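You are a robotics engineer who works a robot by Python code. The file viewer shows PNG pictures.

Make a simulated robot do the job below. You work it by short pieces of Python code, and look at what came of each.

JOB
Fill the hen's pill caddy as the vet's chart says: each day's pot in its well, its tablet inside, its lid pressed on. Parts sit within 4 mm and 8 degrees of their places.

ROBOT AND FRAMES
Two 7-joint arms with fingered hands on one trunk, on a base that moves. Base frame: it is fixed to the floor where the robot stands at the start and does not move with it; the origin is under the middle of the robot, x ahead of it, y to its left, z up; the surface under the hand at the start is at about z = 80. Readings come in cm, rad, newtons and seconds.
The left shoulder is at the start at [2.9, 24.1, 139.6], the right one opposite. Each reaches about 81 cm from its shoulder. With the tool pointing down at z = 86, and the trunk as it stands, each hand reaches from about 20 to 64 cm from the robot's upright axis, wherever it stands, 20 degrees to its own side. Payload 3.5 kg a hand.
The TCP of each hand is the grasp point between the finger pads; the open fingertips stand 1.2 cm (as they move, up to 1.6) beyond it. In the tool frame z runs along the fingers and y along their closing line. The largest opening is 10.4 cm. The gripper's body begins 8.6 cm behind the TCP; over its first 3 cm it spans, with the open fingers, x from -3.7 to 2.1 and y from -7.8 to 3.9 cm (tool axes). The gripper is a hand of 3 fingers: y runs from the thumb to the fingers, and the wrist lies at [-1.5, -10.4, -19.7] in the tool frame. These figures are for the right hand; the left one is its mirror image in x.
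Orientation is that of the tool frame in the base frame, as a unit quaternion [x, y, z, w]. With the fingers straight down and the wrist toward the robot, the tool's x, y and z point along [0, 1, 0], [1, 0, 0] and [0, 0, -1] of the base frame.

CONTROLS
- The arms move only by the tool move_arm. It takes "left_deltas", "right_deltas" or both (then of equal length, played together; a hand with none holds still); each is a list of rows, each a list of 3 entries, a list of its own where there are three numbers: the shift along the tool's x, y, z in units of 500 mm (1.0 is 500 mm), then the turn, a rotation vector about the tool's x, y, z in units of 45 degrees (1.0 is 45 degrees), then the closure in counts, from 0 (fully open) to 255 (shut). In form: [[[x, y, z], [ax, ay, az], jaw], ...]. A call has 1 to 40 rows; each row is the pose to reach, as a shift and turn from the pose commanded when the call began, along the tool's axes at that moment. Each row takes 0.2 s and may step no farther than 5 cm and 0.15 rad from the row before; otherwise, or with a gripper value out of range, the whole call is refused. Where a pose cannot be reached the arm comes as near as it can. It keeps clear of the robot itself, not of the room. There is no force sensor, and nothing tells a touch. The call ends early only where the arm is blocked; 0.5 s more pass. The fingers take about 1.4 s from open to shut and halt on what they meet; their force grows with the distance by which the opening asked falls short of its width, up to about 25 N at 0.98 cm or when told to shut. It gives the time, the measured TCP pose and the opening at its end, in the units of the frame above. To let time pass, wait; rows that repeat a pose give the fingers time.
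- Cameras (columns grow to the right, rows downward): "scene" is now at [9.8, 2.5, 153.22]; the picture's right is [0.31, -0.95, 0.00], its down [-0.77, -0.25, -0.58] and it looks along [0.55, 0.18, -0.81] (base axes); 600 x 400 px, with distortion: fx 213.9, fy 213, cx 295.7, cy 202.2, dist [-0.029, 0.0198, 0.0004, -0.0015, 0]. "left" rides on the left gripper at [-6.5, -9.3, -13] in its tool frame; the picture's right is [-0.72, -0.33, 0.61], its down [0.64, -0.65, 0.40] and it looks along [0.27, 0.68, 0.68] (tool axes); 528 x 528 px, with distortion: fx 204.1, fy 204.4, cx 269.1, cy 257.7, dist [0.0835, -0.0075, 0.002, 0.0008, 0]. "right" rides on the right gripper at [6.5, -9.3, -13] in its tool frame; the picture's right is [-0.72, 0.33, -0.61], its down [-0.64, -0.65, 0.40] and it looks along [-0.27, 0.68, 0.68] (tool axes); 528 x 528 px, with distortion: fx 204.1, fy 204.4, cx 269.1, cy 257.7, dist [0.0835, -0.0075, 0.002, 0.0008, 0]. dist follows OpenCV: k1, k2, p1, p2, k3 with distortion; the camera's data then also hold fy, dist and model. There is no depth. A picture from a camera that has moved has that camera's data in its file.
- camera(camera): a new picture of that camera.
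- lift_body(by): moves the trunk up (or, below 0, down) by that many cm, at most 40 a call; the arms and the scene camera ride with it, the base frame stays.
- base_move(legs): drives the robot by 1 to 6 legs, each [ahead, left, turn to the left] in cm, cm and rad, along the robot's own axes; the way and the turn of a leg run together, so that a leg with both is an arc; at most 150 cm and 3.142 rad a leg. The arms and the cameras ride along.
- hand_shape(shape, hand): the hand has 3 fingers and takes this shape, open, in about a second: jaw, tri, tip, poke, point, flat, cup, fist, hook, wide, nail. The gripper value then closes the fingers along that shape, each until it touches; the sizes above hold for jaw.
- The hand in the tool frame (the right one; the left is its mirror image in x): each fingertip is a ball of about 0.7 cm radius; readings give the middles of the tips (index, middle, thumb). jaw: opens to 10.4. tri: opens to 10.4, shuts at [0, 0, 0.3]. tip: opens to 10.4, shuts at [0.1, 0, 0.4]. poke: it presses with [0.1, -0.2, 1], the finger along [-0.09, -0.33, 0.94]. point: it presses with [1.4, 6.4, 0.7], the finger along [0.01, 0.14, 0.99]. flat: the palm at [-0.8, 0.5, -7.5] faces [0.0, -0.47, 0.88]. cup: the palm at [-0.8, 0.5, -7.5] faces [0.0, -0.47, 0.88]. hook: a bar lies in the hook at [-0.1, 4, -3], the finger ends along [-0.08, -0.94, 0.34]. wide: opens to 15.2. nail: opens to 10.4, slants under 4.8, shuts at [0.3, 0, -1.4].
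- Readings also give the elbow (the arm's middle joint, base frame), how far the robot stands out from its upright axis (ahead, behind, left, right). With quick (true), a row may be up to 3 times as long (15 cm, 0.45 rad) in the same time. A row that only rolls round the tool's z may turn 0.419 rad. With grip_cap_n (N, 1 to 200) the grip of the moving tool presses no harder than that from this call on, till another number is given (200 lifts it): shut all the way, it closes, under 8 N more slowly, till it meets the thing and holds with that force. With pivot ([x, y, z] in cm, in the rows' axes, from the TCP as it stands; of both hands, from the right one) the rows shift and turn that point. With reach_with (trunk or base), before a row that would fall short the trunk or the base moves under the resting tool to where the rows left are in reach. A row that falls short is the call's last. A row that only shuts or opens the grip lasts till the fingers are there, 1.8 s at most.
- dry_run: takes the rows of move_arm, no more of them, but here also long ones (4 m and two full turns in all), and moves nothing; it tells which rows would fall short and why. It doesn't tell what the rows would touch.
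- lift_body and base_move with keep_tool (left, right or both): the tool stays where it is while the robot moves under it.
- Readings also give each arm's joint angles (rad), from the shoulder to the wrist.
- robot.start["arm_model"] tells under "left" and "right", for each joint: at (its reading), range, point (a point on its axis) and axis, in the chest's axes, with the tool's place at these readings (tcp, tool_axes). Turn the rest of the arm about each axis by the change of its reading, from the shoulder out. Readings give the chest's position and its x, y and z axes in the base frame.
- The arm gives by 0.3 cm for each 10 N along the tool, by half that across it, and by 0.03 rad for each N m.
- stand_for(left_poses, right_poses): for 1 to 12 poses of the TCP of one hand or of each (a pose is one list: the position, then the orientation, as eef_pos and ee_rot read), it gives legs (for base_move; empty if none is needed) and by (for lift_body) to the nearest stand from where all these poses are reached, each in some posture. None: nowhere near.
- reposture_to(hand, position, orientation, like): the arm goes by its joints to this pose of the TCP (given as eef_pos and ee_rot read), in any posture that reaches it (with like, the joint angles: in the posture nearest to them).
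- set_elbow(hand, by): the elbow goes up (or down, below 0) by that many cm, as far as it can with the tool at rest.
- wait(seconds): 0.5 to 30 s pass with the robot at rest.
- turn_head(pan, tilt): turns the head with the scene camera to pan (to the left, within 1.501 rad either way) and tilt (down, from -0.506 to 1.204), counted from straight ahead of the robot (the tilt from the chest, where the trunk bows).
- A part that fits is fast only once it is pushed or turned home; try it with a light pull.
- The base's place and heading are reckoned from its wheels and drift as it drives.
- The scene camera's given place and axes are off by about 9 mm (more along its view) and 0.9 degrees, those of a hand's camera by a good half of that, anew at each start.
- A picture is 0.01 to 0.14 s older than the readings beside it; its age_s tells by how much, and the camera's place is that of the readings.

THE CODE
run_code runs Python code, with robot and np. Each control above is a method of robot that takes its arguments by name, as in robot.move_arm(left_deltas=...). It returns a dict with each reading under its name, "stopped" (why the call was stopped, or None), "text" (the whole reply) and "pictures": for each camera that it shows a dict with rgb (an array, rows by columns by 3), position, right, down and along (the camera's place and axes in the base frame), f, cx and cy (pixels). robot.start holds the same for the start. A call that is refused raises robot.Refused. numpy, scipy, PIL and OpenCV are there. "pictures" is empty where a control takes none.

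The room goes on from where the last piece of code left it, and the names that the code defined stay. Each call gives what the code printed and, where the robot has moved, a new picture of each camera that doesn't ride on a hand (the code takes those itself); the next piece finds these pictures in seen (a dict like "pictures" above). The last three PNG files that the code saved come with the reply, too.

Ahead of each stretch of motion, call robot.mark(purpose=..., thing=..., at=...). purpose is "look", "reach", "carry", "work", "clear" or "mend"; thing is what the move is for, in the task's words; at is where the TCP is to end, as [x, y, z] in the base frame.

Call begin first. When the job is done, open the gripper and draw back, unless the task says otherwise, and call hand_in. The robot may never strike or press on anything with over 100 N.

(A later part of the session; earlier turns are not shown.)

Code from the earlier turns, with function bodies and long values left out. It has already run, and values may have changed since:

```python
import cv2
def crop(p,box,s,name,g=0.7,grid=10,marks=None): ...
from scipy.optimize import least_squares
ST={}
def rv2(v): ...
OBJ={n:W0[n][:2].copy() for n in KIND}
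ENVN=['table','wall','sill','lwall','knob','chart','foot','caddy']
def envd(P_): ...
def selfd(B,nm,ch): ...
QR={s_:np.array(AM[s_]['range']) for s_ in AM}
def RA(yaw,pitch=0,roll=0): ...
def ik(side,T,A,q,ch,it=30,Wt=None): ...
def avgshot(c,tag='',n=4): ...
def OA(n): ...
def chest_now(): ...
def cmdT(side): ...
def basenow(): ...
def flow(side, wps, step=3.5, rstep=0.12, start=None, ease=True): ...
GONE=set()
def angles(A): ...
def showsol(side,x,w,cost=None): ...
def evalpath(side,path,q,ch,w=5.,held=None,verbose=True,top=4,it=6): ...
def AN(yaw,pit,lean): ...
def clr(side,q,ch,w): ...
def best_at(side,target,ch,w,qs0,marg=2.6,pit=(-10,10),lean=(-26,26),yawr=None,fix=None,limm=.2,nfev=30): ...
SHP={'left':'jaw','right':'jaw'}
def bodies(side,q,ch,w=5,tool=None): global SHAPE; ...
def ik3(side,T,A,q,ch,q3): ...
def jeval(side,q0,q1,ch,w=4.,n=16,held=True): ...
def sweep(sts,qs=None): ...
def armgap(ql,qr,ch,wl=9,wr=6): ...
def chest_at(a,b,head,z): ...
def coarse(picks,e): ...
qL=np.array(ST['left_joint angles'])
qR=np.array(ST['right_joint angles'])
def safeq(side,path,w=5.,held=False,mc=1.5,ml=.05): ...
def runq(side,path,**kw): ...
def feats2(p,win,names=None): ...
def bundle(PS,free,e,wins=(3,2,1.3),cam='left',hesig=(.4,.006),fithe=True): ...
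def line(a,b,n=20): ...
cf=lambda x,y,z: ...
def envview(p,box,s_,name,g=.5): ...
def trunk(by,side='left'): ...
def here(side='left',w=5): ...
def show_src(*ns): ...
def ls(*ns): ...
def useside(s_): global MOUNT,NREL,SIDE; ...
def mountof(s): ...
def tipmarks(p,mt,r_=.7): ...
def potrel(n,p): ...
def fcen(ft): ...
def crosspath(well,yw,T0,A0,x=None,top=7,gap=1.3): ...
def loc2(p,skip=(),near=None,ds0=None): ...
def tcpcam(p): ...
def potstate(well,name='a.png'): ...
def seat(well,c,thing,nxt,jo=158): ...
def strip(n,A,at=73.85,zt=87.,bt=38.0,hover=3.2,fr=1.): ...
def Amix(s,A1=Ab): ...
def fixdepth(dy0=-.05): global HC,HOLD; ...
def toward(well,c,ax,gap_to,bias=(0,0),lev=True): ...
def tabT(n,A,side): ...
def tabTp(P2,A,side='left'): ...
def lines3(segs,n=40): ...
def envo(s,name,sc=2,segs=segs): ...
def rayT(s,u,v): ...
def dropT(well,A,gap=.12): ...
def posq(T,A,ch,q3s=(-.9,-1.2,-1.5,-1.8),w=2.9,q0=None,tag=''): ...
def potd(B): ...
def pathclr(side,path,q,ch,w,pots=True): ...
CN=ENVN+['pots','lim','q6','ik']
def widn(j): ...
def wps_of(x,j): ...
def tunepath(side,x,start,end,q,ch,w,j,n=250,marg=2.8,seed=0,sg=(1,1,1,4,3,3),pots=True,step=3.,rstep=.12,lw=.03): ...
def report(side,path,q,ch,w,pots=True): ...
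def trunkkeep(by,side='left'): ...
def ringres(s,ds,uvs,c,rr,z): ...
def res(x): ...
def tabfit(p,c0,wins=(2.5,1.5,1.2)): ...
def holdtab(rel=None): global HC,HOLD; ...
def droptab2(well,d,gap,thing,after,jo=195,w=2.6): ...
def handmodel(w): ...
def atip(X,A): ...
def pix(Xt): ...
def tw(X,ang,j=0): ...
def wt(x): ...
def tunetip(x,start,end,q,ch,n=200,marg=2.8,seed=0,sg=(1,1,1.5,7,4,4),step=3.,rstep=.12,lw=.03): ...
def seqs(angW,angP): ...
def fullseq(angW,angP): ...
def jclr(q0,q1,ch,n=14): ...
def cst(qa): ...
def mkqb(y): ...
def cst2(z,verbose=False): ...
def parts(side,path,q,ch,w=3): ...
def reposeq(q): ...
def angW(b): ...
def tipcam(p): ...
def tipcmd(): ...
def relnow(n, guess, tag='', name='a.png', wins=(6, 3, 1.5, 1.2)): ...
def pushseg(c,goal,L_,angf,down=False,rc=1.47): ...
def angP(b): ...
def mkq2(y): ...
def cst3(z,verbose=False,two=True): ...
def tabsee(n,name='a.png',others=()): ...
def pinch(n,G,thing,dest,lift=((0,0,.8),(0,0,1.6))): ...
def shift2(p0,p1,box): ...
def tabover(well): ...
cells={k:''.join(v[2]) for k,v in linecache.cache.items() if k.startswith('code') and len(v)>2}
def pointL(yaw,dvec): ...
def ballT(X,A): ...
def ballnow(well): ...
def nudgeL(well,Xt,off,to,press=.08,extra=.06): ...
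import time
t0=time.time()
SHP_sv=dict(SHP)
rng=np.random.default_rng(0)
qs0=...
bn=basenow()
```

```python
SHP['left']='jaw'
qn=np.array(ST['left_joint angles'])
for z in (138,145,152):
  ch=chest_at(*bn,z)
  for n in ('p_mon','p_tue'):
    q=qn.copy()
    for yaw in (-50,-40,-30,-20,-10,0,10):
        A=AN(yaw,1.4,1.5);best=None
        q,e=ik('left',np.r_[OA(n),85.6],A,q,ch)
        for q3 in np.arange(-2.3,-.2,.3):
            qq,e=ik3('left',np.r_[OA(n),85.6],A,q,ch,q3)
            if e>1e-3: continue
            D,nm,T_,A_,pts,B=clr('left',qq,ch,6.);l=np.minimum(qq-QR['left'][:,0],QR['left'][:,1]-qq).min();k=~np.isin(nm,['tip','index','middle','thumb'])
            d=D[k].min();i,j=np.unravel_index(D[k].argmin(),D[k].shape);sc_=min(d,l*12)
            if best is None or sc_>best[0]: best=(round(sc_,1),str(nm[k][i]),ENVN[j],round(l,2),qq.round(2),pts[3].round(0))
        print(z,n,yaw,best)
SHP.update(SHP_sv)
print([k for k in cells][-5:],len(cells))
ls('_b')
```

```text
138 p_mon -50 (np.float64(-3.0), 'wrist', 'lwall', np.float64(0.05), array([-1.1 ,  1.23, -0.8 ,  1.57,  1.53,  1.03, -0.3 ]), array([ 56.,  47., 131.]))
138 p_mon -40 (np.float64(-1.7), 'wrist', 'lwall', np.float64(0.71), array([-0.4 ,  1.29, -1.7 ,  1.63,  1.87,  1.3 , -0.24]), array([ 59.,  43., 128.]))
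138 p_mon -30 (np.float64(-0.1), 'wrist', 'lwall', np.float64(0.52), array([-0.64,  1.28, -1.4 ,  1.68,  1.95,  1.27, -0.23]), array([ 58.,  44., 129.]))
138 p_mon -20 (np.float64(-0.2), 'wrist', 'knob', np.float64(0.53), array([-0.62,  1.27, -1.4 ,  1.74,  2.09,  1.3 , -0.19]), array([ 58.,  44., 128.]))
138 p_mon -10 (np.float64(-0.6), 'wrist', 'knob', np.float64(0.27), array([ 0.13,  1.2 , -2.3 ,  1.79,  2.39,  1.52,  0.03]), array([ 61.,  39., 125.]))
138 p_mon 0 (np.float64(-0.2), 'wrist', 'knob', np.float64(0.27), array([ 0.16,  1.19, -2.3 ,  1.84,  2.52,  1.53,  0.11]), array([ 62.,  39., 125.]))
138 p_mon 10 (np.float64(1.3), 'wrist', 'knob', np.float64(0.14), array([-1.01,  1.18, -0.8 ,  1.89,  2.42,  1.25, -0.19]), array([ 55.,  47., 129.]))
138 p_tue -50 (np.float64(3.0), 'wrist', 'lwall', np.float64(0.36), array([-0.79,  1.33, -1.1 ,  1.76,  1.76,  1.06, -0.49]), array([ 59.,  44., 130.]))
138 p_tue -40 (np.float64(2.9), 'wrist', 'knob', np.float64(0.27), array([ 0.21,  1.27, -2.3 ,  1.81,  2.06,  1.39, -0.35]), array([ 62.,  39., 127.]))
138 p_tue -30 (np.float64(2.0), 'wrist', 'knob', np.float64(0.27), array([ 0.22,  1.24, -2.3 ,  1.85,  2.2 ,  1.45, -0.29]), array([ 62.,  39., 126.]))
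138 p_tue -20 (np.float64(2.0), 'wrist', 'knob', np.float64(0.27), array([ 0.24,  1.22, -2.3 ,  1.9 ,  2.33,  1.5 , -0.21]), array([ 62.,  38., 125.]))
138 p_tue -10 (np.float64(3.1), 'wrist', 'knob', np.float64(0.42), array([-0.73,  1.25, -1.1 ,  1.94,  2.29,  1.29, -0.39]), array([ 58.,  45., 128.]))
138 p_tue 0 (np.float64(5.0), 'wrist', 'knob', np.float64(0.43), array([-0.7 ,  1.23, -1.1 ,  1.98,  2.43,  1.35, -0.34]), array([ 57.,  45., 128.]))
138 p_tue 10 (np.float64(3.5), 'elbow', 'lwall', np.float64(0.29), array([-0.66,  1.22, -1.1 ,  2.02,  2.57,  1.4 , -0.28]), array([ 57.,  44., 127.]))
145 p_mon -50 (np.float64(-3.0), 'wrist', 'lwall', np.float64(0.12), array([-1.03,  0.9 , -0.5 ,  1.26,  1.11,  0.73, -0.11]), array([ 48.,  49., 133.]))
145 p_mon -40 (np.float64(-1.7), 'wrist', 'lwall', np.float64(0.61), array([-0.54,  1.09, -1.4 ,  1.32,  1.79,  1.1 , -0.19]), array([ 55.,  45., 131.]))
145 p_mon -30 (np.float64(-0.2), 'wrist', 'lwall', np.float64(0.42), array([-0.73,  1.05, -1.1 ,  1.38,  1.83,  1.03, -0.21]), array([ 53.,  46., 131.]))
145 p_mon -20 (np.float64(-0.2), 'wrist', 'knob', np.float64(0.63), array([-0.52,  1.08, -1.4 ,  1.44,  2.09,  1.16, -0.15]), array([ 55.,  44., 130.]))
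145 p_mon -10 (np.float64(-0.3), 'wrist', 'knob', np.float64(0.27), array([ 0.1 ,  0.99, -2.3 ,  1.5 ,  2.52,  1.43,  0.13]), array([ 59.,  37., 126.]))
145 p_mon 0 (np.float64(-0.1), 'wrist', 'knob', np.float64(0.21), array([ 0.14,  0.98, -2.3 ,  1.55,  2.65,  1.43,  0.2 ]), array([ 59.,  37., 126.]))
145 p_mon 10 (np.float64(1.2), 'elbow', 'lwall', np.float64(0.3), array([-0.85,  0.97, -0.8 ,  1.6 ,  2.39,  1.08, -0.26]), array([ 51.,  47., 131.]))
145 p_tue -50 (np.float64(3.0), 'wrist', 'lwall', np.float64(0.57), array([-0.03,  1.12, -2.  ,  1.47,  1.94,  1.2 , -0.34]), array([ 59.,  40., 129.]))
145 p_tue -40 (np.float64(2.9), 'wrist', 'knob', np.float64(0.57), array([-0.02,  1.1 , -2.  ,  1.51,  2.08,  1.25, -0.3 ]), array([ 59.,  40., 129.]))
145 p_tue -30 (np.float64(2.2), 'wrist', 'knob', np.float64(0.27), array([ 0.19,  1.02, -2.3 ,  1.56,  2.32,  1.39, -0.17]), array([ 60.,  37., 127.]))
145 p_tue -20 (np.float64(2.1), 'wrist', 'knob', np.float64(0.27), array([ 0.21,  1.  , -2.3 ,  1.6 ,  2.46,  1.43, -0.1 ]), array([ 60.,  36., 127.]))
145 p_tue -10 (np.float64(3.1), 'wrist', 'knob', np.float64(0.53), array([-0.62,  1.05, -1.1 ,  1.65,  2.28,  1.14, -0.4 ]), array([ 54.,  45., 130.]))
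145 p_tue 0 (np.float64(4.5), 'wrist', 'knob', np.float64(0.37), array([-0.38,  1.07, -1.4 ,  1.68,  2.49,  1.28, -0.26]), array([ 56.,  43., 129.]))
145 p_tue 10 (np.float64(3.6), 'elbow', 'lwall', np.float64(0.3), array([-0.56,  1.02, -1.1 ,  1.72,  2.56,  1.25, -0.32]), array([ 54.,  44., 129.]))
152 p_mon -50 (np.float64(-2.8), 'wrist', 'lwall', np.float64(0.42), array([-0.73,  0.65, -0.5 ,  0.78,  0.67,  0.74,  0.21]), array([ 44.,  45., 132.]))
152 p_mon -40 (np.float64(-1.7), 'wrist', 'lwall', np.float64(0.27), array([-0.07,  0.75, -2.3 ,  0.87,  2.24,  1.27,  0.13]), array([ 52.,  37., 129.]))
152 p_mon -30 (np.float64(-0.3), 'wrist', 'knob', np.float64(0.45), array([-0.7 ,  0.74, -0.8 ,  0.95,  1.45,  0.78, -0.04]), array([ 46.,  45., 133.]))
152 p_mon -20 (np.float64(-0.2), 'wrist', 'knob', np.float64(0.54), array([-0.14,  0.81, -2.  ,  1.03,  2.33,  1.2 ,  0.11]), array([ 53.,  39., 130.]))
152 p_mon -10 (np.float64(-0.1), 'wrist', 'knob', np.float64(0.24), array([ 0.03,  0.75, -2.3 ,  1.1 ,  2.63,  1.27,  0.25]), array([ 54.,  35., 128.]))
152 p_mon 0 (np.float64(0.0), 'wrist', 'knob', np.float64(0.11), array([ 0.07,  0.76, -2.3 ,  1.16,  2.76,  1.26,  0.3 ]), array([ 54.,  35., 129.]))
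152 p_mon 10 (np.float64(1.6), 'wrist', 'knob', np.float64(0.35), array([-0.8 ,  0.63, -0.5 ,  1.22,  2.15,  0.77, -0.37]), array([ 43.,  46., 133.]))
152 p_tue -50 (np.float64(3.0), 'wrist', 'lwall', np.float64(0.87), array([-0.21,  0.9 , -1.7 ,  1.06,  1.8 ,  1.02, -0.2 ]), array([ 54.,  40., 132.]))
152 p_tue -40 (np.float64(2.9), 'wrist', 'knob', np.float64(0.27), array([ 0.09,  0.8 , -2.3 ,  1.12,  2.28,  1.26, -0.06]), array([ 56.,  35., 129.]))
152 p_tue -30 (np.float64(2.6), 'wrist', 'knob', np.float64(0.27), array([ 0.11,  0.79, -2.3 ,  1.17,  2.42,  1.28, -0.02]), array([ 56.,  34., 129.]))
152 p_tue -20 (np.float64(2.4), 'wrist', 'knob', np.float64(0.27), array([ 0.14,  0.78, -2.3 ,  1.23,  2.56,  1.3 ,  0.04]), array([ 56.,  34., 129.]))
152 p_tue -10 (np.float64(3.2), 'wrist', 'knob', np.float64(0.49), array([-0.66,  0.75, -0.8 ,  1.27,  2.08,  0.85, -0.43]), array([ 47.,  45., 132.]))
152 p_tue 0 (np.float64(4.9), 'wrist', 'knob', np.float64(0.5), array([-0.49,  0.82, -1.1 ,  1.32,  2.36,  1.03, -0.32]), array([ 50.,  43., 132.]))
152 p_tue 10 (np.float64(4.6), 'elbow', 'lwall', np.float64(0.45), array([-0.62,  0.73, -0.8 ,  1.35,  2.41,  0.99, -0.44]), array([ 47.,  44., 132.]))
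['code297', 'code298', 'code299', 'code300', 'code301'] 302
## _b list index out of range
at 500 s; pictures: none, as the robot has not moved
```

```python
print('qL',np.round(qL,2),'qR',np.round(qR,2));print({k:v for k,v in ST.items() if 'stand' in k or 'out' in k})
print('start q',robot.start['left_joint angles'],robot.start['right_joint angles'])
t0=time.time()
def scan_pose(side,T,yaws,ch,q0,w=6.,q3s=np.arange(-1.6,1.7,.4),lean=-1.5):
    res=[]
    q=q0.copy()
    for yaw in yaws:
        A=AN(yaw,1.4,lean);q,e=ik(side,T,A,q0,ch)
        for q3 in q3s:
            qq,e=ik3(side,T,A,q,ch,q3)
            if e>1e-3: continue
            l=np.minimum(qq-QR[side][:,0],QR[side][:,1]-qq).min()
            if l<.1: continue
            D,nm,T_,A_,pts,B=clr(side,qq,ch,w);k=~np.isin(nm,['tip','index','middle','thumb'])
            d=D[k].min();i,j=np.unravel_index(D[k].argmin(),D[k].shape);sd=selfd(B,nm,ch).min()
            res.append((round(float(min(d,l*12,sd,abs(qq[5])*12)),1),yaw,str(nm[k][i])+'-'+ENVN[j],round(float(d),1),round(float(l),2),round(float(sd),1),qq.round(2)))
    res.sort(key=lambda r:-r[0]);return res
qr0=np.array([0.2,-0.1,-0.3,1.5,0.,-1.,0.])
qr0=np.array(ST['right_joint angles'])
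for st in ((19.5,12,10,140),(19.5,16,20,140),(19.5,18,35,140),(19.5,18,5,140)):
    ch=chest_at(*st);print(st)
    for n,T,yaws in (('mon',np.r_[OA('p_mon'),85.6],(25,35,45)),('wed',np.r_[OA('p_wed'),85.6],(15,30,45)),('lidC',np.r_[OA('lidC'),81],(-40,-20,0,20)),('lidA',np.r_[OA('lidA'),81],(-20,0,20,40))):
        r=scan_pose('right',T,yaws,ch,qr0);print('  ',n,r[0] if r else None)
print(time.time()-t0)
```

```text
qL [-0.32  0.9   0.29  2.4   0.76 -1.43  0.48] qR [ 0.7   0.13 -1.15  2.1   0.26 -1.76  0.87]
{'stands out': [40.4, 24.0, 60.3, 30.0], 'left hand out of reach, approached as far as the arm can': 'row 1', "right joints allow a turn about the tool's z of": [0.349, -4.189], 'right hand out of reach, approached as far as the arm can': 'row 8 (row 8: joint 3, 5 at its end (1 is at the shoulder); short by 0.2 cm and 0.122 rad)', "left joints allow a turn about the tool's z of": [4.189, -1.222]}
start q [-0.482, 0.867, 0.339, 2.438, 0.672, -1.276, 0.48] [0.604, 0.141, -0.73, 1.888, 0.061, -1.744, 0.747]
(19.5, 12, 10, 140)
   mon None
   wed (1.9, 45, 'palm-chart', 6.6, 0.32, 1.9, array([ 0.68, -0.09, -1.6 ,  1.09,  0.07, -0.82,  1.06]))
   lidC (7.5, -40, 'palm-table', 7.5, 0.66, 16.6, array([ 0.49,  0.98, -1.6 ,  1.59, -0.01, -1.12,  2.34]))
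   lidA (6.8, 0, 'palm-caddy', 6.8, 0.84, 6.9, array([ 0.45,  0.69, -1.6 ,  1.67, -0.27, -1.14,  1.87]))
(19.5, 16, 20, 140)
   mon (-0.3, 45, 'cam-knob', 4.9, 0.17, -0.3, array([ 0.73, -0.24, -1.6 ,  0.81,  0.1 , -0.8 ,  1.18]))
   wed (6.6, 45, 'palm-chart', 6.6, 0.62, 6.6, array([ 0.67,  0.22, -1.6 ,  1.42, -0.  , -0.95,  1.24]))
   lidC (7.5, -40, 'palm-table', 7.5, 0.75, 17.4, array([-0.25,  1.05, -0.8 ,  1.62, -0.16, -1.01,  2.26]))
   lidA (7.4, -20, 'palm-caddy', 7.4, 0.62, 7.4, array([ 0.37,  0.8 , -1.6 ,  1.75, -0.18, -1.39,  2.28]))
(19.5, 18, 35, 140)
   mon (4.9, 45, 'cam-knob', 4.9, 0.54, 5.5, array([ 0.73,  0.14, -1.6 ,  1.25,  0.04, -1.02,  1.43]))
   wed (6.6, 45, 'palm-chart', 6.6, 0.84, 7.4, array([ 0.61,  0.5 , -1.6 ,  1.68, -0.11, -1.09,  1.49]))
   lidC (7.5, 20, 'palm-table', 7.5, 0.97, 18.7, array([-0.16,  1.25, -1.6 ,  1.3 ,  1.86,  0.89, -0.03]))
   lidA (7.4, -20, 'palm-caddy', 7.4, 0.69, 10.4, array([-0.39,  0.81, -0.8 ,  1.82, -0.44, -1.3 ,  2.18]))
(19.5, 18, 5, 140)
   mon None
   wed (4.0, 45, 'palm-chart', 6.6, 0.45, 4.0, array([ 0.66,  0.05, -1.6 ,  1.27,  0.08, -0.82,  0.98]))
   lidC (7.5, -40, 'palm-table', 7.5, 0.75, 16.8, array([ 0.53,  1.  , -1.6 ,  1.48, -0.  , -0.95,  2.25]))
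   lidA (7.4, -20, 'palm-caddy', 7.4, 0.76, 8.1, array([ 0.49,  0.68, -1.6 ,  1.64, -0.17, -1.25,  2.03]))
3.620938539505005
at 500 s; pictures: none, as the robot has not moved
```

```python
t0=time.time()
def lidseq(yl=(0,0,0),yw=(40,40,40),order=('lidA','lidB','lidC'),wells=('wed','tue','mon'),hz=92):
    wps=[]
    for n,w_,y1,y2 in zip(order,wells,yl,yw):
        A1=RA(y1,-1.4,-1.5);A2=RA(y2,-1.4,-1.5);G=np.r_[OA(n),80.6];W=np.r_[OA('p_'+w_),85.3]
        wps+=[(G+[0,0,7],A1,108),(G,A1,108),(G+[0,0,9],A1,108),(W+[0,-3,5],A2,108),(W,A2,108),(W+[0,-3,6],A2,108)]
    return wps
def linpath(wps,step=5.,rstep=.2):
    out=[wps[0]]
    for a_,b_ in zip(wps[:-1],wps[1:]):
        rv_=cv2.Rodrigues(a_[1].T@b_[1])[0].ravel();n=int(np.ceil(max(np.linalg.norm(b_[0]-a_[0])/step,np.linalg.norm(rv_)/rstep,1)))
        out+=[(a_[0]+(b_[0]-a_[0])*t,a_[1]@rv2(rv_*t),b_[2]) for t in np.arange(1,n+1)/n]
    return out
def score_stand(st,yl,yw,q3=-1.2,verbose=False,**k):
    ch=chest_at(*st);pa=linpath(lidseq(yl,yw,**k));q,e=ik('right',pa[0][0],pa[0][1],np.array([.2,.7,-1.2,1.7,-.2,-1.2,1.8]),ch);q,e=ik3('right',pa[0][0],pa[0][1],q,ch,q3)
    worst={}
    for i,(T_,A_,j) in enumerate(pa):
        q,e=ik('right',T_,A_,q,ch,it=6);D,nm,_,_,pts,B=clr('right',q,ch,6.);k_=~np.isin(nm,['tip','index','middle','thumb'])
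        l=np.minimum(q-QR['right'][:,0],QR['right'][:,1]-q);a_,b_=np.unravel_index(D[k_].argmin(),D[k_].shape)
        for key,v in((str(nm[k_][a_])+'-'+ENVN[b_],D[k_].min()),('lim%d'%(l.argmin()+1),l.min()*12),('self',selfd(B,nm,ch).min()),('q6',abs(q[5])*12),('ik',9-e*1000)):
            if v<worst.get(key,(99,))[0]: worst[key]=(round(float(v),1),i)
    ws=sorted(worst.items(),key=lambda kv:kv[1])[:4];return ws[0][1][0],ws,q.round(2)
res=[]
for b_,h_ in ((12,45),(12,55),(15,35),(15,45),(15,55),(18,30),(18,38),(18,46),(21,30),(21,40)):
    for z in(134,141):
        s_=score_stand((19.3,b_,h_,z),(20,15,10),(40,40,42));print(b_,h_,z,s_)
print(time.time()-t0)
```

```text
12 45 134 (-0.3, [('lim7', (-0.3, 58)), ('self', (-0.2, 19)), ('lim4', (0.6, 31)), ('cam-knob', (4.4, 73))], array([ 0.48,  0.2 , -0.98,  1.73, -0.12, -1.47,  1.04]))
12 45 141 (0.6, [('self', (0.6, 32)), ('lim7', (0.8, 58)), ('lim4', (3.9, 31)), ('cam-knob', (4.4, 73))], array([ 0.47,  0.19, -1.08,  1.47, -0.14, -1.25,  1.16]))
12 55 134 (-2.0, [('lim7', (-2.0, 58)), ('self', (-0.4, 33)), ('lim4', (0.5, 32)), ('cam-knob', (4.4, 73))], array([ 0.39,  0.36, -0.91,  1.88, -0.13, -1.55,  1.14]))
12 55 141 (-1.4, [('lim7', (-1.4, 56)), ('self', (0.4, 33)), ('lim4', (3.8, 32)), ('cam-knob', (4.4, 73))], array([ 0.39,  0.35, -1.01,  1.63, -0.15, -1.33,  1.27]))
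15 35 134 (0.1, [('self', (0.1, 33)), ('lim7', (0.4, 58)), ('lim4', (0.8, 31)), ('cam-knob', (4.4, 73))], array([ 0.48,  0.12, -1.03,  1.69, -0.12, -1.42,  0.93]))
15 35 141 (1.0, [('self', (1.0, 33)), ('lim7', (1.6, 56)), ('lim4', (4.1, 31)), ('lim2', (4.2, 73))], array([ 0.47,  0.11, -1.12,  1.43, -0.14, -1.19,  1.06]))
15 45 134 (-1.5, [('lim7', (-1.5, 58)), ('self', (-0.3, 33)), ('lim4', (0.6, 32)), ('cam-knob', (4.4, 73))], array([ 0.4 ,  0.26, -0.95,  1.84, -0.14, -1.49,  1.02]))
15 45 141 (-0.6, [('lim7', (-0.6, 56)), ('self', (0.5, 33)), ('lim4', (3.9, 32)), ('cam-knob', (4.4, 73))], array([ 0.4 ,  0.27, -1.06,  1.59, -0.16, -1.27,  1.15]))
15 55 134 (-3.0, [('lim7', (-3.0, 58)), ('self', (-0.2, 34)), ('lim4', (0.5, 33)), ('lim1', (2.8, 61))], array([ 0.31,  0.42, -0.88,  1.99, -0.15, -1.56,  1.13]))
15 55 141 (-2.7, [('lim7', (-2.7, 56)), ('self', (0.6, 34)), ('lim4', (3.8, 33)), ('cam-knob', (4.4, 73))], array([ 0.31,  0.42, -0.99,  1.74, -0.18, -1.34,  1.27]))
18 30 134 (0.1, [('lim7', (0.1, 58)), ('self', (0.4, 33)), ('lim4', (1.0, 31)), ('cam-knob', (4.4, 73))], array([ 0.44,  0.12, -1.05,  1.74, -0.12, -1.4 ,  0.87]))
18 30 141 (1.0, [('lim7', (1.0, 56)), ('self', (1.2, 33)), ('lim4', (4.4, 31)), ('lim2', (4.4, 73))], array([ 0.44,  0.13, -1.14,  1.48, -0.13, -1.17,  1.  ]))
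18 38 134 (-1.6, [('lim7', (-1.6, 58)), ('self', (0.3, 34)), ('lim4', (0.7, 32)), ('cam-knob', (4.4, 73))], array([ 0.38,  0.23, -0.97,  1.85, -0.15, -1.46,  0.93]))
18 38 141 (-0.7, [('lim7', (-0.7, 56)), ('self', (1.1, 34)), ('lim4', (4.1, 32)), ('cam-knob', (4.4, 73))], array([ 0.39,  0.24, -1.08,  1.6 , -0.16, -1.23,  1.07]))
18 46 134 (-2.8, [('lim7', (-2.8, 58)), ('self', (-0.2, 34)), ('lim4', (0.6, 33)), ('lim1', (3.3, 61))], array([ 0.31,  0.34, -0.91,  1.97, -0.16, -1.51,  1.01]))
18 46 141 (-2.4, [('lim7', (-2.4, 56)), ('self', (0.6, 34)), ('lim4', (3.9, 32)), ('cam-knob', (4.4, 73))], array([ 0.32,  0.35, -1.03,  1.71, -0.18, -1.29,  1.16]))
21 30 134 (-1.5, [('lim7', (-1.5, 58)), ('self', (0.6, 34)), ('lim4', (1.0, 32)), ('cam-knob', (4.4, 73))], array([ 0.37,  0.2 , -1.01,  1.85, -0.13, -1.41,  0.84]))
21 30 141 (-1.1, [('lim7', (-1.1, 56)), ('self', (1.4, 34)), ('lim4', (4.4, 32)), ('cam-knob', (4.4, 73))], array([ 0.39,  0.21, -1.12,  1.6 , -0.14, -1.18,  0.98]))
21 40 134 (-3.1, [('lim7', (-3.1, 58)), ('self', (0.3, 34)), ('lim4', (0.7, 33)), ('cam-knob', (4.4, 73))], array([ 0.28,  0.32, -0.92,  1.98, -0.17, -1.47,  0.92]))
21 40 141 (-2.9, [('lim7', (-2.9, 56)), ('self', (1.0, 34)), ('lim4', (4.0, 33)), ('cam-knob', (4.4, 73))], array([ 0.3 ,  0.35, -1.05,  1.73, -0.18, -1.25,  1.09]))
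7.135663747787476
at 500 s; pictures: none, as the robot has not moved
```

```python
t0=time.time();ls('selfd')
def sc2(x):
    s_,ws,q=score_stand((19.3,x[0],x[1],x[2]),x[3:6],x[6:9],q3=x[9]);return s_+.15*np.mean([min(w_[1][0],5) for w_ in ws]),ws,q
lo_=np.array([8,20,134,-50,-50,-50,20,25,32,-2.]);hi_=np.array([22,55,152,30,30,30,48,48,48,0]);sg_=np.array([2,4,2,10,10,10,5,5,4,.3])
x=np.array([17,33,144,0,-10,-20,40,40,42,-1.2]);b_=sc2(x);rng=np.random.default_rng(1)
while time.time()-t0<100:
    y=np.clip(x+sg_*rng.normal(size=10)*(rng.random(10)<.4),lo_,hi_);c_=sc2(y)
    if c_[0]>b_[0]: x,b_=y,c_
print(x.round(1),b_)
```

```text
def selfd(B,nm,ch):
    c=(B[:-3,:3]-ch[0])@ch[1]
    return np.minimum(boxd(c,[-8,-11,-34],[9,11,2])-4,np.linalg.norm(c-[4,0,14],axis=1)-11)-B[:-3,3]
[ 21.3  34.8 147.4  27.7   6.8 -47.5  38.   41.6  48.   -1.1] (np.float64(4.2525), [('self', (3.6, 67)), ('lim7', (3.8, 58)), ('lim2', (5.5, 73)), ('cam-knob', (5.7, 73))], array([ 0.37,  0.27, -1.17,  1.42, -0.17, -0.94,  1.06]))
at 500 s; pictures: none, as the robot has not moved
```

```python
t0=time.time()
for b_,h_ in((17,36),(17,41),(19,35),(19,39)):
    for z in (145,147.5): print(b_,h_,z,score_stand((19.3,b_,h_,z),(15,-5,-35),(40,42,46),q3=-1.1))
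FIN=np.array([19.3,18.5,37.]);MID=np.array([18.3,11.5,0.]);b0=basenow()
sts=[np.r_[b0+(MID-b0)*t,145] for t in np.linspace(0,1,6)]+[np.r_[MID+(FIN-MID)*t,145] for t in np.linspace(0,1,5)[1:]]
chs=[chest_at(*s_) for s_ in sts]
qRm=np.array([0.37,0.27,-1.17,1.42,-0.17,-0.94,1.06])
qRm,e=ik('right',np.r_[OA('p_mon'),88],RA(46,-1.4,-1.5),qRm,chs[-1]);print(qRm,e)
def tuckcost(q,verbose=False):
    r=[];rep={}
    for ch in chs:
        B,nm,T,A,pts=bodies('left',q,ch,5.);D=envd(B[:,:3])-B[:,3:];r.append(np.maximum(0,6-D.min(0)))
        i,j=np.unravel_index(D.argmin(),D.shape);k=str(nm[i])+'-'+ENVN[j];rep[k]=min(rep.get(k,99),round(float(D.min()),1))
    sd=selfd(B,nm,ch).min();g=armgap(q,qRm,ch);c=(T-ch[0])@ch[1]
    if verbose: print(rep,'self',sd.round(1),'gap',g.round(1),'tcp in chest',c.round(0),'z',T[2].round(0),'el',((pts[3]-ch[0])@ch[1]).round(0),'tool z',A[:,2].round(2),'q',q.round(2))
    return np.r_[np.concatenate(r)*.5,max(0,4-sd),max(0,12-g)*.5,(q-qpref)*.3]
for qpref in (np.array([-.5,.2,0,1.4,0,-.9,0]),np.array([0,.2,0,.5,0,-.4,0]),np.array([-.6,.2,-.3,1.9,1.6,.6,-.6]),np.array([-.6,.25,-.3,2.2,0,-1.5,0])):
    tuckcost(qpref,True)
    so=least_squares(tuckcost,qpref,bounds=(QR['left'][:,0]+.15,QR['left'][:,1]-.15),max_nfev=20);tuckcost(so.x,True);print(so.cost)
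print(time.time()-t0)
```

```text
17 36 145 (1.9, [('self', (1.9, 34)), ('lim7', (2.7, 58)), ('lim2', (4.6, 73)), ('cam-knob', (5.3, 73))], array([ 0.44,  0.18, -1.17,  1.38, -0.14, -1.04,  1.08]))
17 36 147.5 (0.9, [('self', (0.9, 73)), ('lim7', (3.5, 58)), ('lim2', (3.5, 73)), ('cam-knob', (5.3, 73))], array([ 0.44,  0.15, -1.19,  1.26, -0.17, -0.95,  1.12]))
17 41 145 (1.0, [('lim7', (1.0, 58)), ('self', (1.8, 35)), ('cam-knob', (5.3, 73)), ('lim2', (5.7, 73))], array([ 0.4 ,  0.26, -1.14,  1.46, -0.16, -1.08,  1.13]))
17 41 147.5 (1.8, [('lim7', (1.8, 58)), ('self', (2.8, 35)), ('lim2', (4.9, 73)), ('cam-knob', (5.3, 73))], array([ 0.4 ,  0.23, -1.16,  1.34, -0.19, -1.  ,  1.18]))
19 35 145 (2.2, [('self', (2.2, 35)), ('lim7', (2.4, 58)), ('lim2', (5.2, 73)), ('cam-knob', (5.3, 73))], array([ 0.41,  0.23, -1.17,  1.44, -0.14, -1.04,  1.07]))
19 35 147.5 (2.1, [('self', (2.1, 73)), ('lim7', (3.1, 58)), ('lim2', (4.4, 73)), ('cam-knob', (5.3, 73))], array([ 0.41,  0.2 , -1.19,  1.33, -0.17, -0.96,  1.11]))
19 39 145 (0.9, [('lim7', (0.9, 58)), ('self', (2.1, 35)), ('cam-knob', (5.3, 73)), ('lim4', (6.0, 32))], array([ 0.38,  0.29, -1.14,  1.5 , -0.16, -1.07,  1.11]))
19 39 147.5 (1.7, [('lim7', (1.7, 58)), ('self', (3.1, 35)), ('lim2', (5.3, 73)), ('cam-knob', (5.3, 73))], array([ 0.38,  0.26, -1.17,  1.39, -0.19, -0.99,  1.16]))
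[ 0.43  0.1  -1.14  1.17 -0.2  -0.92  1.11] 5.8295839266975236e-08
{'index-table': -7.6, 'middle-table': -2.3, 'wrist-knob': 2.4, 'flange-lwall': 2.9, 'middle-lwall': -1.5} self 7.0 gap 27.5 tcp in chest [  7.  34. -69.] z 76.0 el [-10.  30. -27.] tool z [-0.6  -0.21 -0.77] q [-0.5  0.2  0.   1.4  0.  -0.9  0. ]
{'middle-table': 6.0, 'elbow-lwall': 7.2, 'upper-lwall': 7.4} self 5.8 gap 22.1 tcp in chest [  3.  17. -66.] z 79.0 el [-12.  28. -27.] tool z [-0.51 -0.41 -0.75] q [-0.58  0.14 -0.26  1.54  0.21 -0.97 -0.03]
0.006434784275654574
{'tip-table': -15.7, 'index-table': -13.7, 'palm-table': -6.9, 'forearm-knob': 1.7, 'middle-lwall': -9.0} self 7.0 gap 29.2 tcp in chest [ 14.  38. -77.] z 68.0 el [  5.  30. -30.] tool z [-0.53 -0.19 -0.83] q [ 0.   0.2  0.   0.5  0.  -0.4  0. ]
{'flange-table': 6.0, 'upper-lwall': 7.4} self 4.7 gap 16.6 tcp in chest [  7.   5. -70.] z 75.0 el [  1.  25. -30.] tool z [-0.41 -0.74 -0.54] q [-0.12  0.09 -0.51  0.87  0.88 -0.85 -0.21]
0.06534550294020428
{'tip-chart': 2.2, 'elbow-lwall': 7.2, 'palm-knob': 2.0, 'middle-knob': -3.9, 'thumb-knob': -4.4, 'tip-lwall': -8.3} self 2.2 gap 13.1 tcp in chest [ 33.  22. -44.] z 100.0 el [-13.  29. -26.] tool z [ 0.75  0.24 -0.62] q [-0.6  0.2 -0.3  1.9  1.6  0.6 -0.6]
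{'elbow-lwall': 6.0, 'upper-lwall': 8.0, 'thumb-knob': 6.0, 'middle-lwall': 5.9} self 4.0 gap 12.2 tcp in chest [ 28.  17. -32.] z 112.0 el [-16.  27. -24.] tool z [ 0.74  0.67 -0.07] q [-0.75  0.12 -0.11  1.91 -0.26  0.85 -0.56]
0.16326983522635435
{'tip-caddy': 9.1, 'elbow-lwall': 4.3, 'upper-lwall': 7.4, 'wrist-lwall': 6.6} self -2.7 gap 15.5 tcp in chest [ 11.  20. -51.] z 93.0 el [-12.  31. -26.] tool z [-0.56 -0.13 -0.82] q [-0.6   0.25 -0.3   2.2   0.   -1.5   0.  ]
{'tip-table': 6.0, 'elbow-lwall': 6.0, 'upper-lwall': 8.0, 'wrist-lwall': 6.0} self 4.0 gap 22.2 tcp in chest [  4.  28. -55.] z 90.0 el [-15.  28. -25.] tool z [-0.75  0.11 -0.65] q [-0.71  0.13 -0.13  2.06 -0.11 -1.49 -0.59]
0.019603759571586235
11.680359840393066
at 500 s; pictures: none, as the robot has not moved
```

```python
t0=time.time()
FIN=np.array([19.4,20.,35.]);MID=np.array([18.2,11.5,0.]);b0=basenow()
for yl in ((15,-5,-35),(15,-10,-45),(10,-15,-50)): print(score_stand((*FIN,146),yl,(40,42,47),q3=-1.1))
sts=[np.r_[b0+(MID-b0)*t,145] for t in np.linspace(0,1,6)]+[np.r_[MID+(FIN-MID)*t,145] for t in np.linspace(0,1,5)[1:]]
chs=[chest_at(*s_) for s_ in sts];qRm,e=ik('right',np.r_[OA('p_mon'),88],RA(46,-1.4,-1.5),qRm,chs[-1])
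SHP['left']='jaw'
def tuckcost(q,verbose=False):
    r=[];rep={}
    for ch in chs:
        B,nm,T,A,pts=bodies('left',q,ch,10.4);D=envd(B[:,:3])-B[:,3:];r.append(np.maximum(0,7-D.min(0)))
        i,j=np.unravel_index(D.argmin(),D.shape);k=str(nm[i])+'-'+ENVN[j];rep[k]=min(rep.get(k,99),round(float(D.min()),1))
    sd=selfd(B,nm,ch).min();g=armgap(q,qRm,ch);c=(T-ch[0])@ch[1]
    if verbose: print(rep,'self',sd.round(1),'gap',g.round(1),'tcp in chest',c.round(0),'z',T[2].round(0),'el',((pts[3]-ch[0])@ch[1]).round(0),'tool z',A[:,2].round(2),'q',q.round(2))
    return np.r_[np.concatenate(r)*.5,max(0,5-sd),max(0,12-g)*.5,(q-qpref)*.6]
TU=[]
for qpref in (np.array([-.6,.2,-.3,1.8,2.4,1.2,-.6]),np.array([-.6,.2,-.5,1.6,1.8,.6,-.6]),np.array([-.6,.2,-.3,1.8,0.3,-1.,-.6]),np.array([-.6,.2,-.3,1.8,1.,-.6,-.6])):
    so=least_squares(tuckcost,qpref,bounds=(QR['left'][:,0]+.15,QR['left'][:,1]-.15),max_nfev=20);tuckcost(so.x,True);print(so.cost);TU.append(so.x)
SHP.update(SHP_sv)
print(time.time()-t0)
```

```text
(2.3, [('lim7', (2.3, 58)), ('self', (2.6, 35)), ('lim2', (5.5, 73)), ('cam-knob', (5.5, 73))], array([ 0.4 ,  0.25, -1.18,  1.44, -0.15, -1.  ,  1.07]))
(2.4, [('self', (2.4, 35)), ('lim7', (2.7, 58)), ('lim2', (5.5, 73)), ('cam-knob', (5.5, 73))], array([ 0.4 ,  0.25, -1.19,  1.44, -0.15, -1.01,  1.08]))
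(2.2, [('self', (2.2, 35)), ('lim7', (2.7, 58)), ('lim2', (5.5, 73)), ('cam-knob', (5.5, 73))], array([ 0.41,  0.26, -1.21,  1.44, -0.14, -1.01,  1.1 ]))
{'index-table': 8.8, 'elbow-lwall': 6.9, 'middle-lwall': 7.0, 'upper-lwall': 5.5} self 5.0 gap 34.1 tcp in chest [-15.  25. -69.] z 76.0 el [-17.  26. -24.] tool z [-0.2  -0.2  -0.96] q [-0.76  0.12 -0.53  1.15  2.34  1.1  -0.61]
0.4914517373647667
{'tip-table': 7.1, 'elbow-lwall': 6.4, 'upper-lwall': 5.5} self 4.7 gap 12.0 tcp in chest [ 16.  10. -58.] z 87.0 el [-16.  27. -24.] tool z [ 0.26 -0.28 -0.92] q [-0.73  0.12 -0.2   1.71  1.07 -0.3  -0.86]
0.8164643208857204
{'middle-table': 7.0, 'elbow-lwall': 7.0, 'upper-lwall': 5.5} self 5.0 gap 19.4 tcp in chest [  8.  16. -64.] z 81.0 el [-12.  28. -27.] tool z [-0.39 -0.13 -0.91] q [-0.58  0.15 -0.25  1.65  0.32 -0.9  -0.57]
0.4024800330234505
{'middle-table': 7.2, 'elbow-lwall': 7.0, 'upper-lwall': 5.5} self 5.0 gap 13.7 tcp in chest [ 14.   8. -60.] z 84.0 el [-13.  27. -26.] tool z [ 0.04 -0.41 -0.91] q [-0.61  0.13 -0.22  1.65  0.86 -0.59 -0.69]
0.4066746949039163
10.36393427848816
at 500 s; pictures: none, as the robot has not moved
```

```python
qT=np.array([-.76,.13,-.55,1.45,2.4,1.3,-.6])
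SHP['left']='jaw';qpref=qT;tuckcost(qT,True)
so=least_squares(tuckcost,qpref,bounds=(QR['left'][:,0]+.15,QR['left'][:,1]-.15),max_nfev=20);tuckcost(so.x,True);qT=so.x.copy()
SHP.update(SHP_sv)
ch=chest_now();q0=np.array(ST['left_joint angles']);T,A=cmdT('left');print(T,angles(A))
pa=flow('left',[(T+[-4,-1.5,3],A,0),(T+[-9,-4,6],A,0)],step=4.5)
r=evalpath('left',pa,q0,ch,w=5);q1=r['qs'][-1]
for shp,w_ in(('point',5),('jaw',10.4)):
    SHP['left']=shp
    for qq in (q0,q1):
        ws,Ts,tl,sd=jeval('left',qq,qT,ch,w=w_,n=14,held=False);print(shp,ws,round(sd,1));print(Ts[::2].round(0).tolist())
SHP.update(SHP_sv)
qr=np.array(ST['right_joint angles']);print([round(armgap(q1+(qT-q1)*t,qr,ch),1) for t in np.linspace(0,1,8)])
```

```text
{'index-table': 6.4, 'elbow-lwall': 6.6, 'upper-lwall': 5.5} self 1.0 gap 26.2 tcp in chest [ -7.  22. -66.] z 79.0 el [-17.  26. -24.] tool z [-0.07 -0.12 -0.99] q [-0.76  0.13 -0.55  1.45  2.4   1.3  -0.6 ]
{'index-table': 7.0, 'elbow-lwall': 6.9, 'middle-lwall': 7.4, 'index-lwall': 8.7, 'upper-lwall': 5.5} self 5.0 gap 31.6 tcp in chest [-12.  25. -70.] z 75.0 el [-16.  27. -25.] tool z [-0.11 -0.27 -0.96] q [-0.71  0.13 -0.42  1.23  2.63  1.13 -0.65]
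[59.96 29.67 96.67] [-70.  -6.  -0.]
4 [('middle-chart', (3.7, 0)), ('elbow-lwall', (9.6, 0)), ('elbow-wall', (9.7, 1))] lim 0.11 (4, 3) q6 0.64 self 14.6 ik 0.0 dq 0.15 q [-0.4   1.72 -1.34  2.4   2.1   0.84 -1.07] el [ 65.  40. 146.]
point [('tip-foot', -1.3), ('tip-table', -0.2), ('tip-chart', 0.1)] 5.0
[[60.0, 30.0, 97.0], [59.0, 25.0, 92.0], [59.0, 23.0, 88.0], [57.0, 23.0, 84.0], [54.0, 25.0, 80.0], [48.0, 28.0, 77.0], [38.0, 33.0, 75.0]]
point [('tip-table', 0.7), ('palm-caddy', 1.0), ('tip-foot', 2.9)] 5.0
[[51.0, 26.0, 103.0], [52.0, 23.0, 97.0], [53.0, 21.0, 92.0], [53.0, 21.0, 87.0], [51.0, 23.0, 82.0], [47.0, 27.0, 78.0], [38.0, 32.0, 75.0]]
jaw [('tip-foot', -1.6), ('middle-chart', -1.1), ('middle-foot', -0.7)] 5.0
[[60.0, 30.0, 97.0], [59.0, 25.0, 92.0], [59.0, 23.0, 88.0], [57.0, 23.0, 84.0], [54.0, 25.0, 80.0], [48.0, 28.0, 77.0], [38.0, 33.0, 75.0]]
jaw [('index-table', 0.9), ('palm-caddy', 1.0), ('tip-table', 1.5)] 5.0
[[51.0, 26.0, 103.0], [52.0, 23.0, 97.0], [53.0, 21.0, 92.0], [53.0, 21.0, 87.0], [51.0, 23.0, 82.0], [47.0, 27.0, 78.0], [38.0, 32.0, 75.0]]
[np.float64(20.6), np.float64(20.6), np.float64(20.6), np.float64(20.6), np.float64(20.6), np.float64(20.6), np.float64(20.6), np.float64(20.6)]
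at 500 s; pictures: none, as the robot has not moved
```

```python
t0=time.time()
SHP['left']='point'
pa=flow('left',[(T+[-4,-1.0,3],A,0),(T+[-8,-2,5],A,0)],step=4.5)
r=evalpath('left',pa,q0,ch,w=5);q1=r['qs'][-1]
def tuck2(q):
    SHP['left']='jaw';r=[tuckcost(q)];SHP['left']='point'
    for t in np.linspace(.1,.9,9):
        B,nm,T_,A_,pts=bodies('left',q1+(q-q1)*t,ch,5);D=envd(B[:,:3])-B[:,3:];r.append(np.maximum(0,np.array([7,7,7,7,7,5,7,9])-D.min(0))*.7)
    return np.concatenate(r)
TU=[]
for qpref in (np.array([-.8,.15,-.5,2.,2.6,1.5,-.6]),np.array([-.8,.15,-.3,2.,1.5,.3,-.6]),np.array([-.7,.15,-.2,2.1,0.,-1.4,-.6]),np.array([-.8,.15,-.6,2.1,1.8,.8,-1.])):
    so=least_squares(tuck2,qpref,bounds=(QR['left'][:,0]+.15,QR['left'][:,1]-.15),max_nfev=15);SHP['left']='jaw';tuckcost(so.x,True);TU.append(so.x);SHP['left']='point'
    ws,Ts,tl,sd=jeval('left',q1,so.x,ch,w=5,n=15,held=False);print('   ',round(so.cost,2),ws,round(sd,1),Ts[::2].round(0).tolist())
SHP.update(SHP_sv);print(time.time()-t0)
```

```text
4 [('middle-chart', (3.4, 0)), ('elbow-lwall', (9.6, 0)), ('elbow-wall', (9.7, 1))] lim 0.19 (4, 3) q6 0.64 self 16.6 ik 0.0 dq 0.12 q [-0.41  1.72 -1.36  2.32  2.    0.83 -0.96] el [ 65.  40. 146.]
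{'tip-caddy': 8.9, 'middle-knob': 7.4, 'palm-knob': 6.8, 'index-lwall': 5.3, 'cam-lwall': 5.2} self 2.5 gap 20.9 tcp in chest [ -0.  27. -53.] z 92.0 el [-18.  22. -23.] tool z [-0.07 -0.37 -0.93] q [-0.82 -0.08 -0.03  2.11  2.71  1.78 -1.27]
    7.71 [('tip-chart', 4.2), ('elbow-lwall', 4.8), ('upper-lwall', 5.8)] 1.1 [[52.0, 28.0, 102.0], [51.0, 20.0, 99.0], [52.0, 14.0, 98.0], [53.0, 12.0, 97.0], [54.0, 13.0, 96.0], [53.0, 17.0, 94.0], [48.0, 22.0, 92.0], [40.0, 26.0, 92.0]]
{'tip-table': 8.1, 'elbow-lwall': 6.9, 'upper-lwall': 5.5} self 4.9 gap 11.9 tcp in chest [ 17.   5. -60.] z 85.0 el [ -9.  29. -28.] tool z [ 0.62 -0.09 -0.78] q [-0.43  0.25 -0.87  1.2   0.9   0.79 -0.28]
    0.75 [('elbow-lwall', 6.7), ('elbow-knob', 9.2), ('elbow-wall', 9.8)] 4.9 [[52.0, 28.0, 102.0], [51.0, 23.0, 98.0], [49.0, 19.0, 95.0], [47.0, 15.0, 92.0], [45.0, 11.0, 90.0], [42.0, 7.0, 88.0], [38.0, 3.0, 86.0], [33.0, -1.0, 85.0]]
{'middle-table': 11.0, 'elbow-lwall': 7.1, 'wrist-knob': 8.5, 'upper-lwall': 6.1, 'wrist-lwall': 5.5} self 4.9 gap 20.0 tcp in chest [ -5.  25. -58.] z 87.0 el [-13.  27. -26.] tool z [-0.9   0.01 -0.44] q [-0.61  0.13 -0.19  1.72  0.08 -1.68 -0.76]
    0.75 [('elbow-lwall', 6.0), ('upper-lwall', 7.8), ('elbow-wall', 9.8)] 2.8 [[52.0, 28.0, 102.0], [43.0, 21.0, 99.0], [37.0, 17.0, 97.0], [34.0, 15.0, 94.0], [34.0, 15.0, 90.0], [37.0, 17.0, 86.0], [38.0, 22.0, 85.0], [36.0, 29.0, 87.0]]
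{'tip-table': 6.9, 'tip-caddy': 6.0, 'elbow-lwall': 5.8, 'upper-lwall': 6.1, 'middle-lwall': 5.5} self 4.3 gap 10.4 tcp in chest [ 22.  13. -57.] z 87.0 el [-14.  29. -25.] tool z [ 0.43  0.07 -0.9 ] q [-0.64  0.18 -0.38  1.58  0.95  0.3  -0.71]
    3.08 [('elbow-lwall', 5.6), ('upper-lwall', 7.7), ('elbow-wall', 9.8)] 4.3 [[52.0, 28.0, 102.0], [49.0, 21.0, 99.0], [46.0, 15.0, 97.0], [45.0, 9.0, 96.0], [44.0, 5.0, 95.0], [44.0, 2.0, 93.0], [44.0, 1.0, 90.0], [43.0, 1.0, 87.0]]
14.165968179702759
at 500 s; pictures: none, as the robot has not moved
```

```python
print(ST['left_gripper_width'],ST['left_fingertips'])
qT=TU[1].copy()
chF=chest_at(*FIN,145);pa_=linpath(lidseq((15,-10,-45),(40,42,47)));q,e=ik('right',pa_[0][0],pa_[0][1],np.array([.2,.7,-1.2,1.7,-.2,-1.2,1.8]),chF);q,e=ik3('right',pa_[0][0],pa_[0][1],q,chF,-1.1);print(q.round(2))
g=[]
for T_,A_,j in pa_:
    q,e=ik('right',T_,A_,q,chF,it=6);g.append(armgap(qT,q,chF))
print(np.round(g[::3],0),min(g))
print([round(float(armgap(q1+(qT-q1)*t,qr,ch)),1) for t in np.linspace(0,1,10)])
sweep(sts,{'left':qT,'right':qr})
B,nm,T_,A_,pts=bodies('left',qT,ch,5);c=(B[:,:3]-ch[0])@ch[1]
for n in dict.fromkeys(nm): print(n,c[nm==n].round(0).tolist()[:3],B[nm==n,3][0])
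ps=avgshot('scene','before turn',2);crop(ps,(0,0,600,400),2,'a.png',grid=50)
```

```text
9.58 [[-1.39, 6.25, -0.03], [0.99, -0.75, -5.83], [-1.7, 3.08, -2.74]]
[-0.32  1.13 -1.1   1.85 -0.7  -0.97  2.19]
[30. 29. 26. 20. 13. 16. 21. 26. 33. 33. 28. 23. 16. 11. 14. 18. 26. 34.
 34. 34. 34. 29. 20. 14. 12. 14.] 9.376620629269922
[20.6, 20.6, 20.6, 20.6, 20.6, 20.6, 20.6, 20.6, 20.6, 20.6]
[('right index-lwall', 3.7), ('left upper-lwall', 5.5), ('left elbow-lwall', 6.9), ('left elbow-knob', 9.2), ('right tip-knob', 10.0), ('right tip-chart', 13.8)]
index [[16.0, 7.0, -52.0], [17.0, 7.0, -52.0], [18.0, 6.0, -53.0]] 1.05
tip [[22.0, 4.0, -55.0], [22.0, 4.0, -56.0]] 0.75
middle [[16.0, 10.0, -53.0], [17.0, 9.0, -54.0], [17.0, 9.0, -55.0]] 1.0
thumb [[10.0, 8.0, -54.0], [11.0, 7.0, -55.0], [12.0, 6.0, -55.0]] 1.7
palm [[8.0, 11.0, -53.0], [9.0, 11.0, -53.0], [11.0, 10.0, -53.0]] 1.9
flange [[4.0, 10.0, -51.0], [4.0, 11.0, -50.0], [5.0, 12.0, -50.0]] 1.15
cam [[1.0, 4.0, -51.0], [-0.0, 4.0, -51.0], [-1.0, 4.0, -51.0]] 1.25
wrist [[-2.0, 17.0, -50.0], [-3.0, 17.0, -51.0], [-3.0, 16.0, -51.0]] 1.2
forearm [[-2.0, 18.0, -47.0], [-2.0, 19.0, -46.0], [-3.0, 21.0, -44.0]] 2.0
elbow [[-8.0, 25.0, -36.0], [-8.0, 27.0, -33.0], [-8.0, 28.0, -31.0]] 4.3
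upper [[-9.0, 29.0, -28.0], [-8.0, 29.0, -25.0], [-6.0, 28.0, -21.0]] 4.8
at 500 s; pictures: a.png
```

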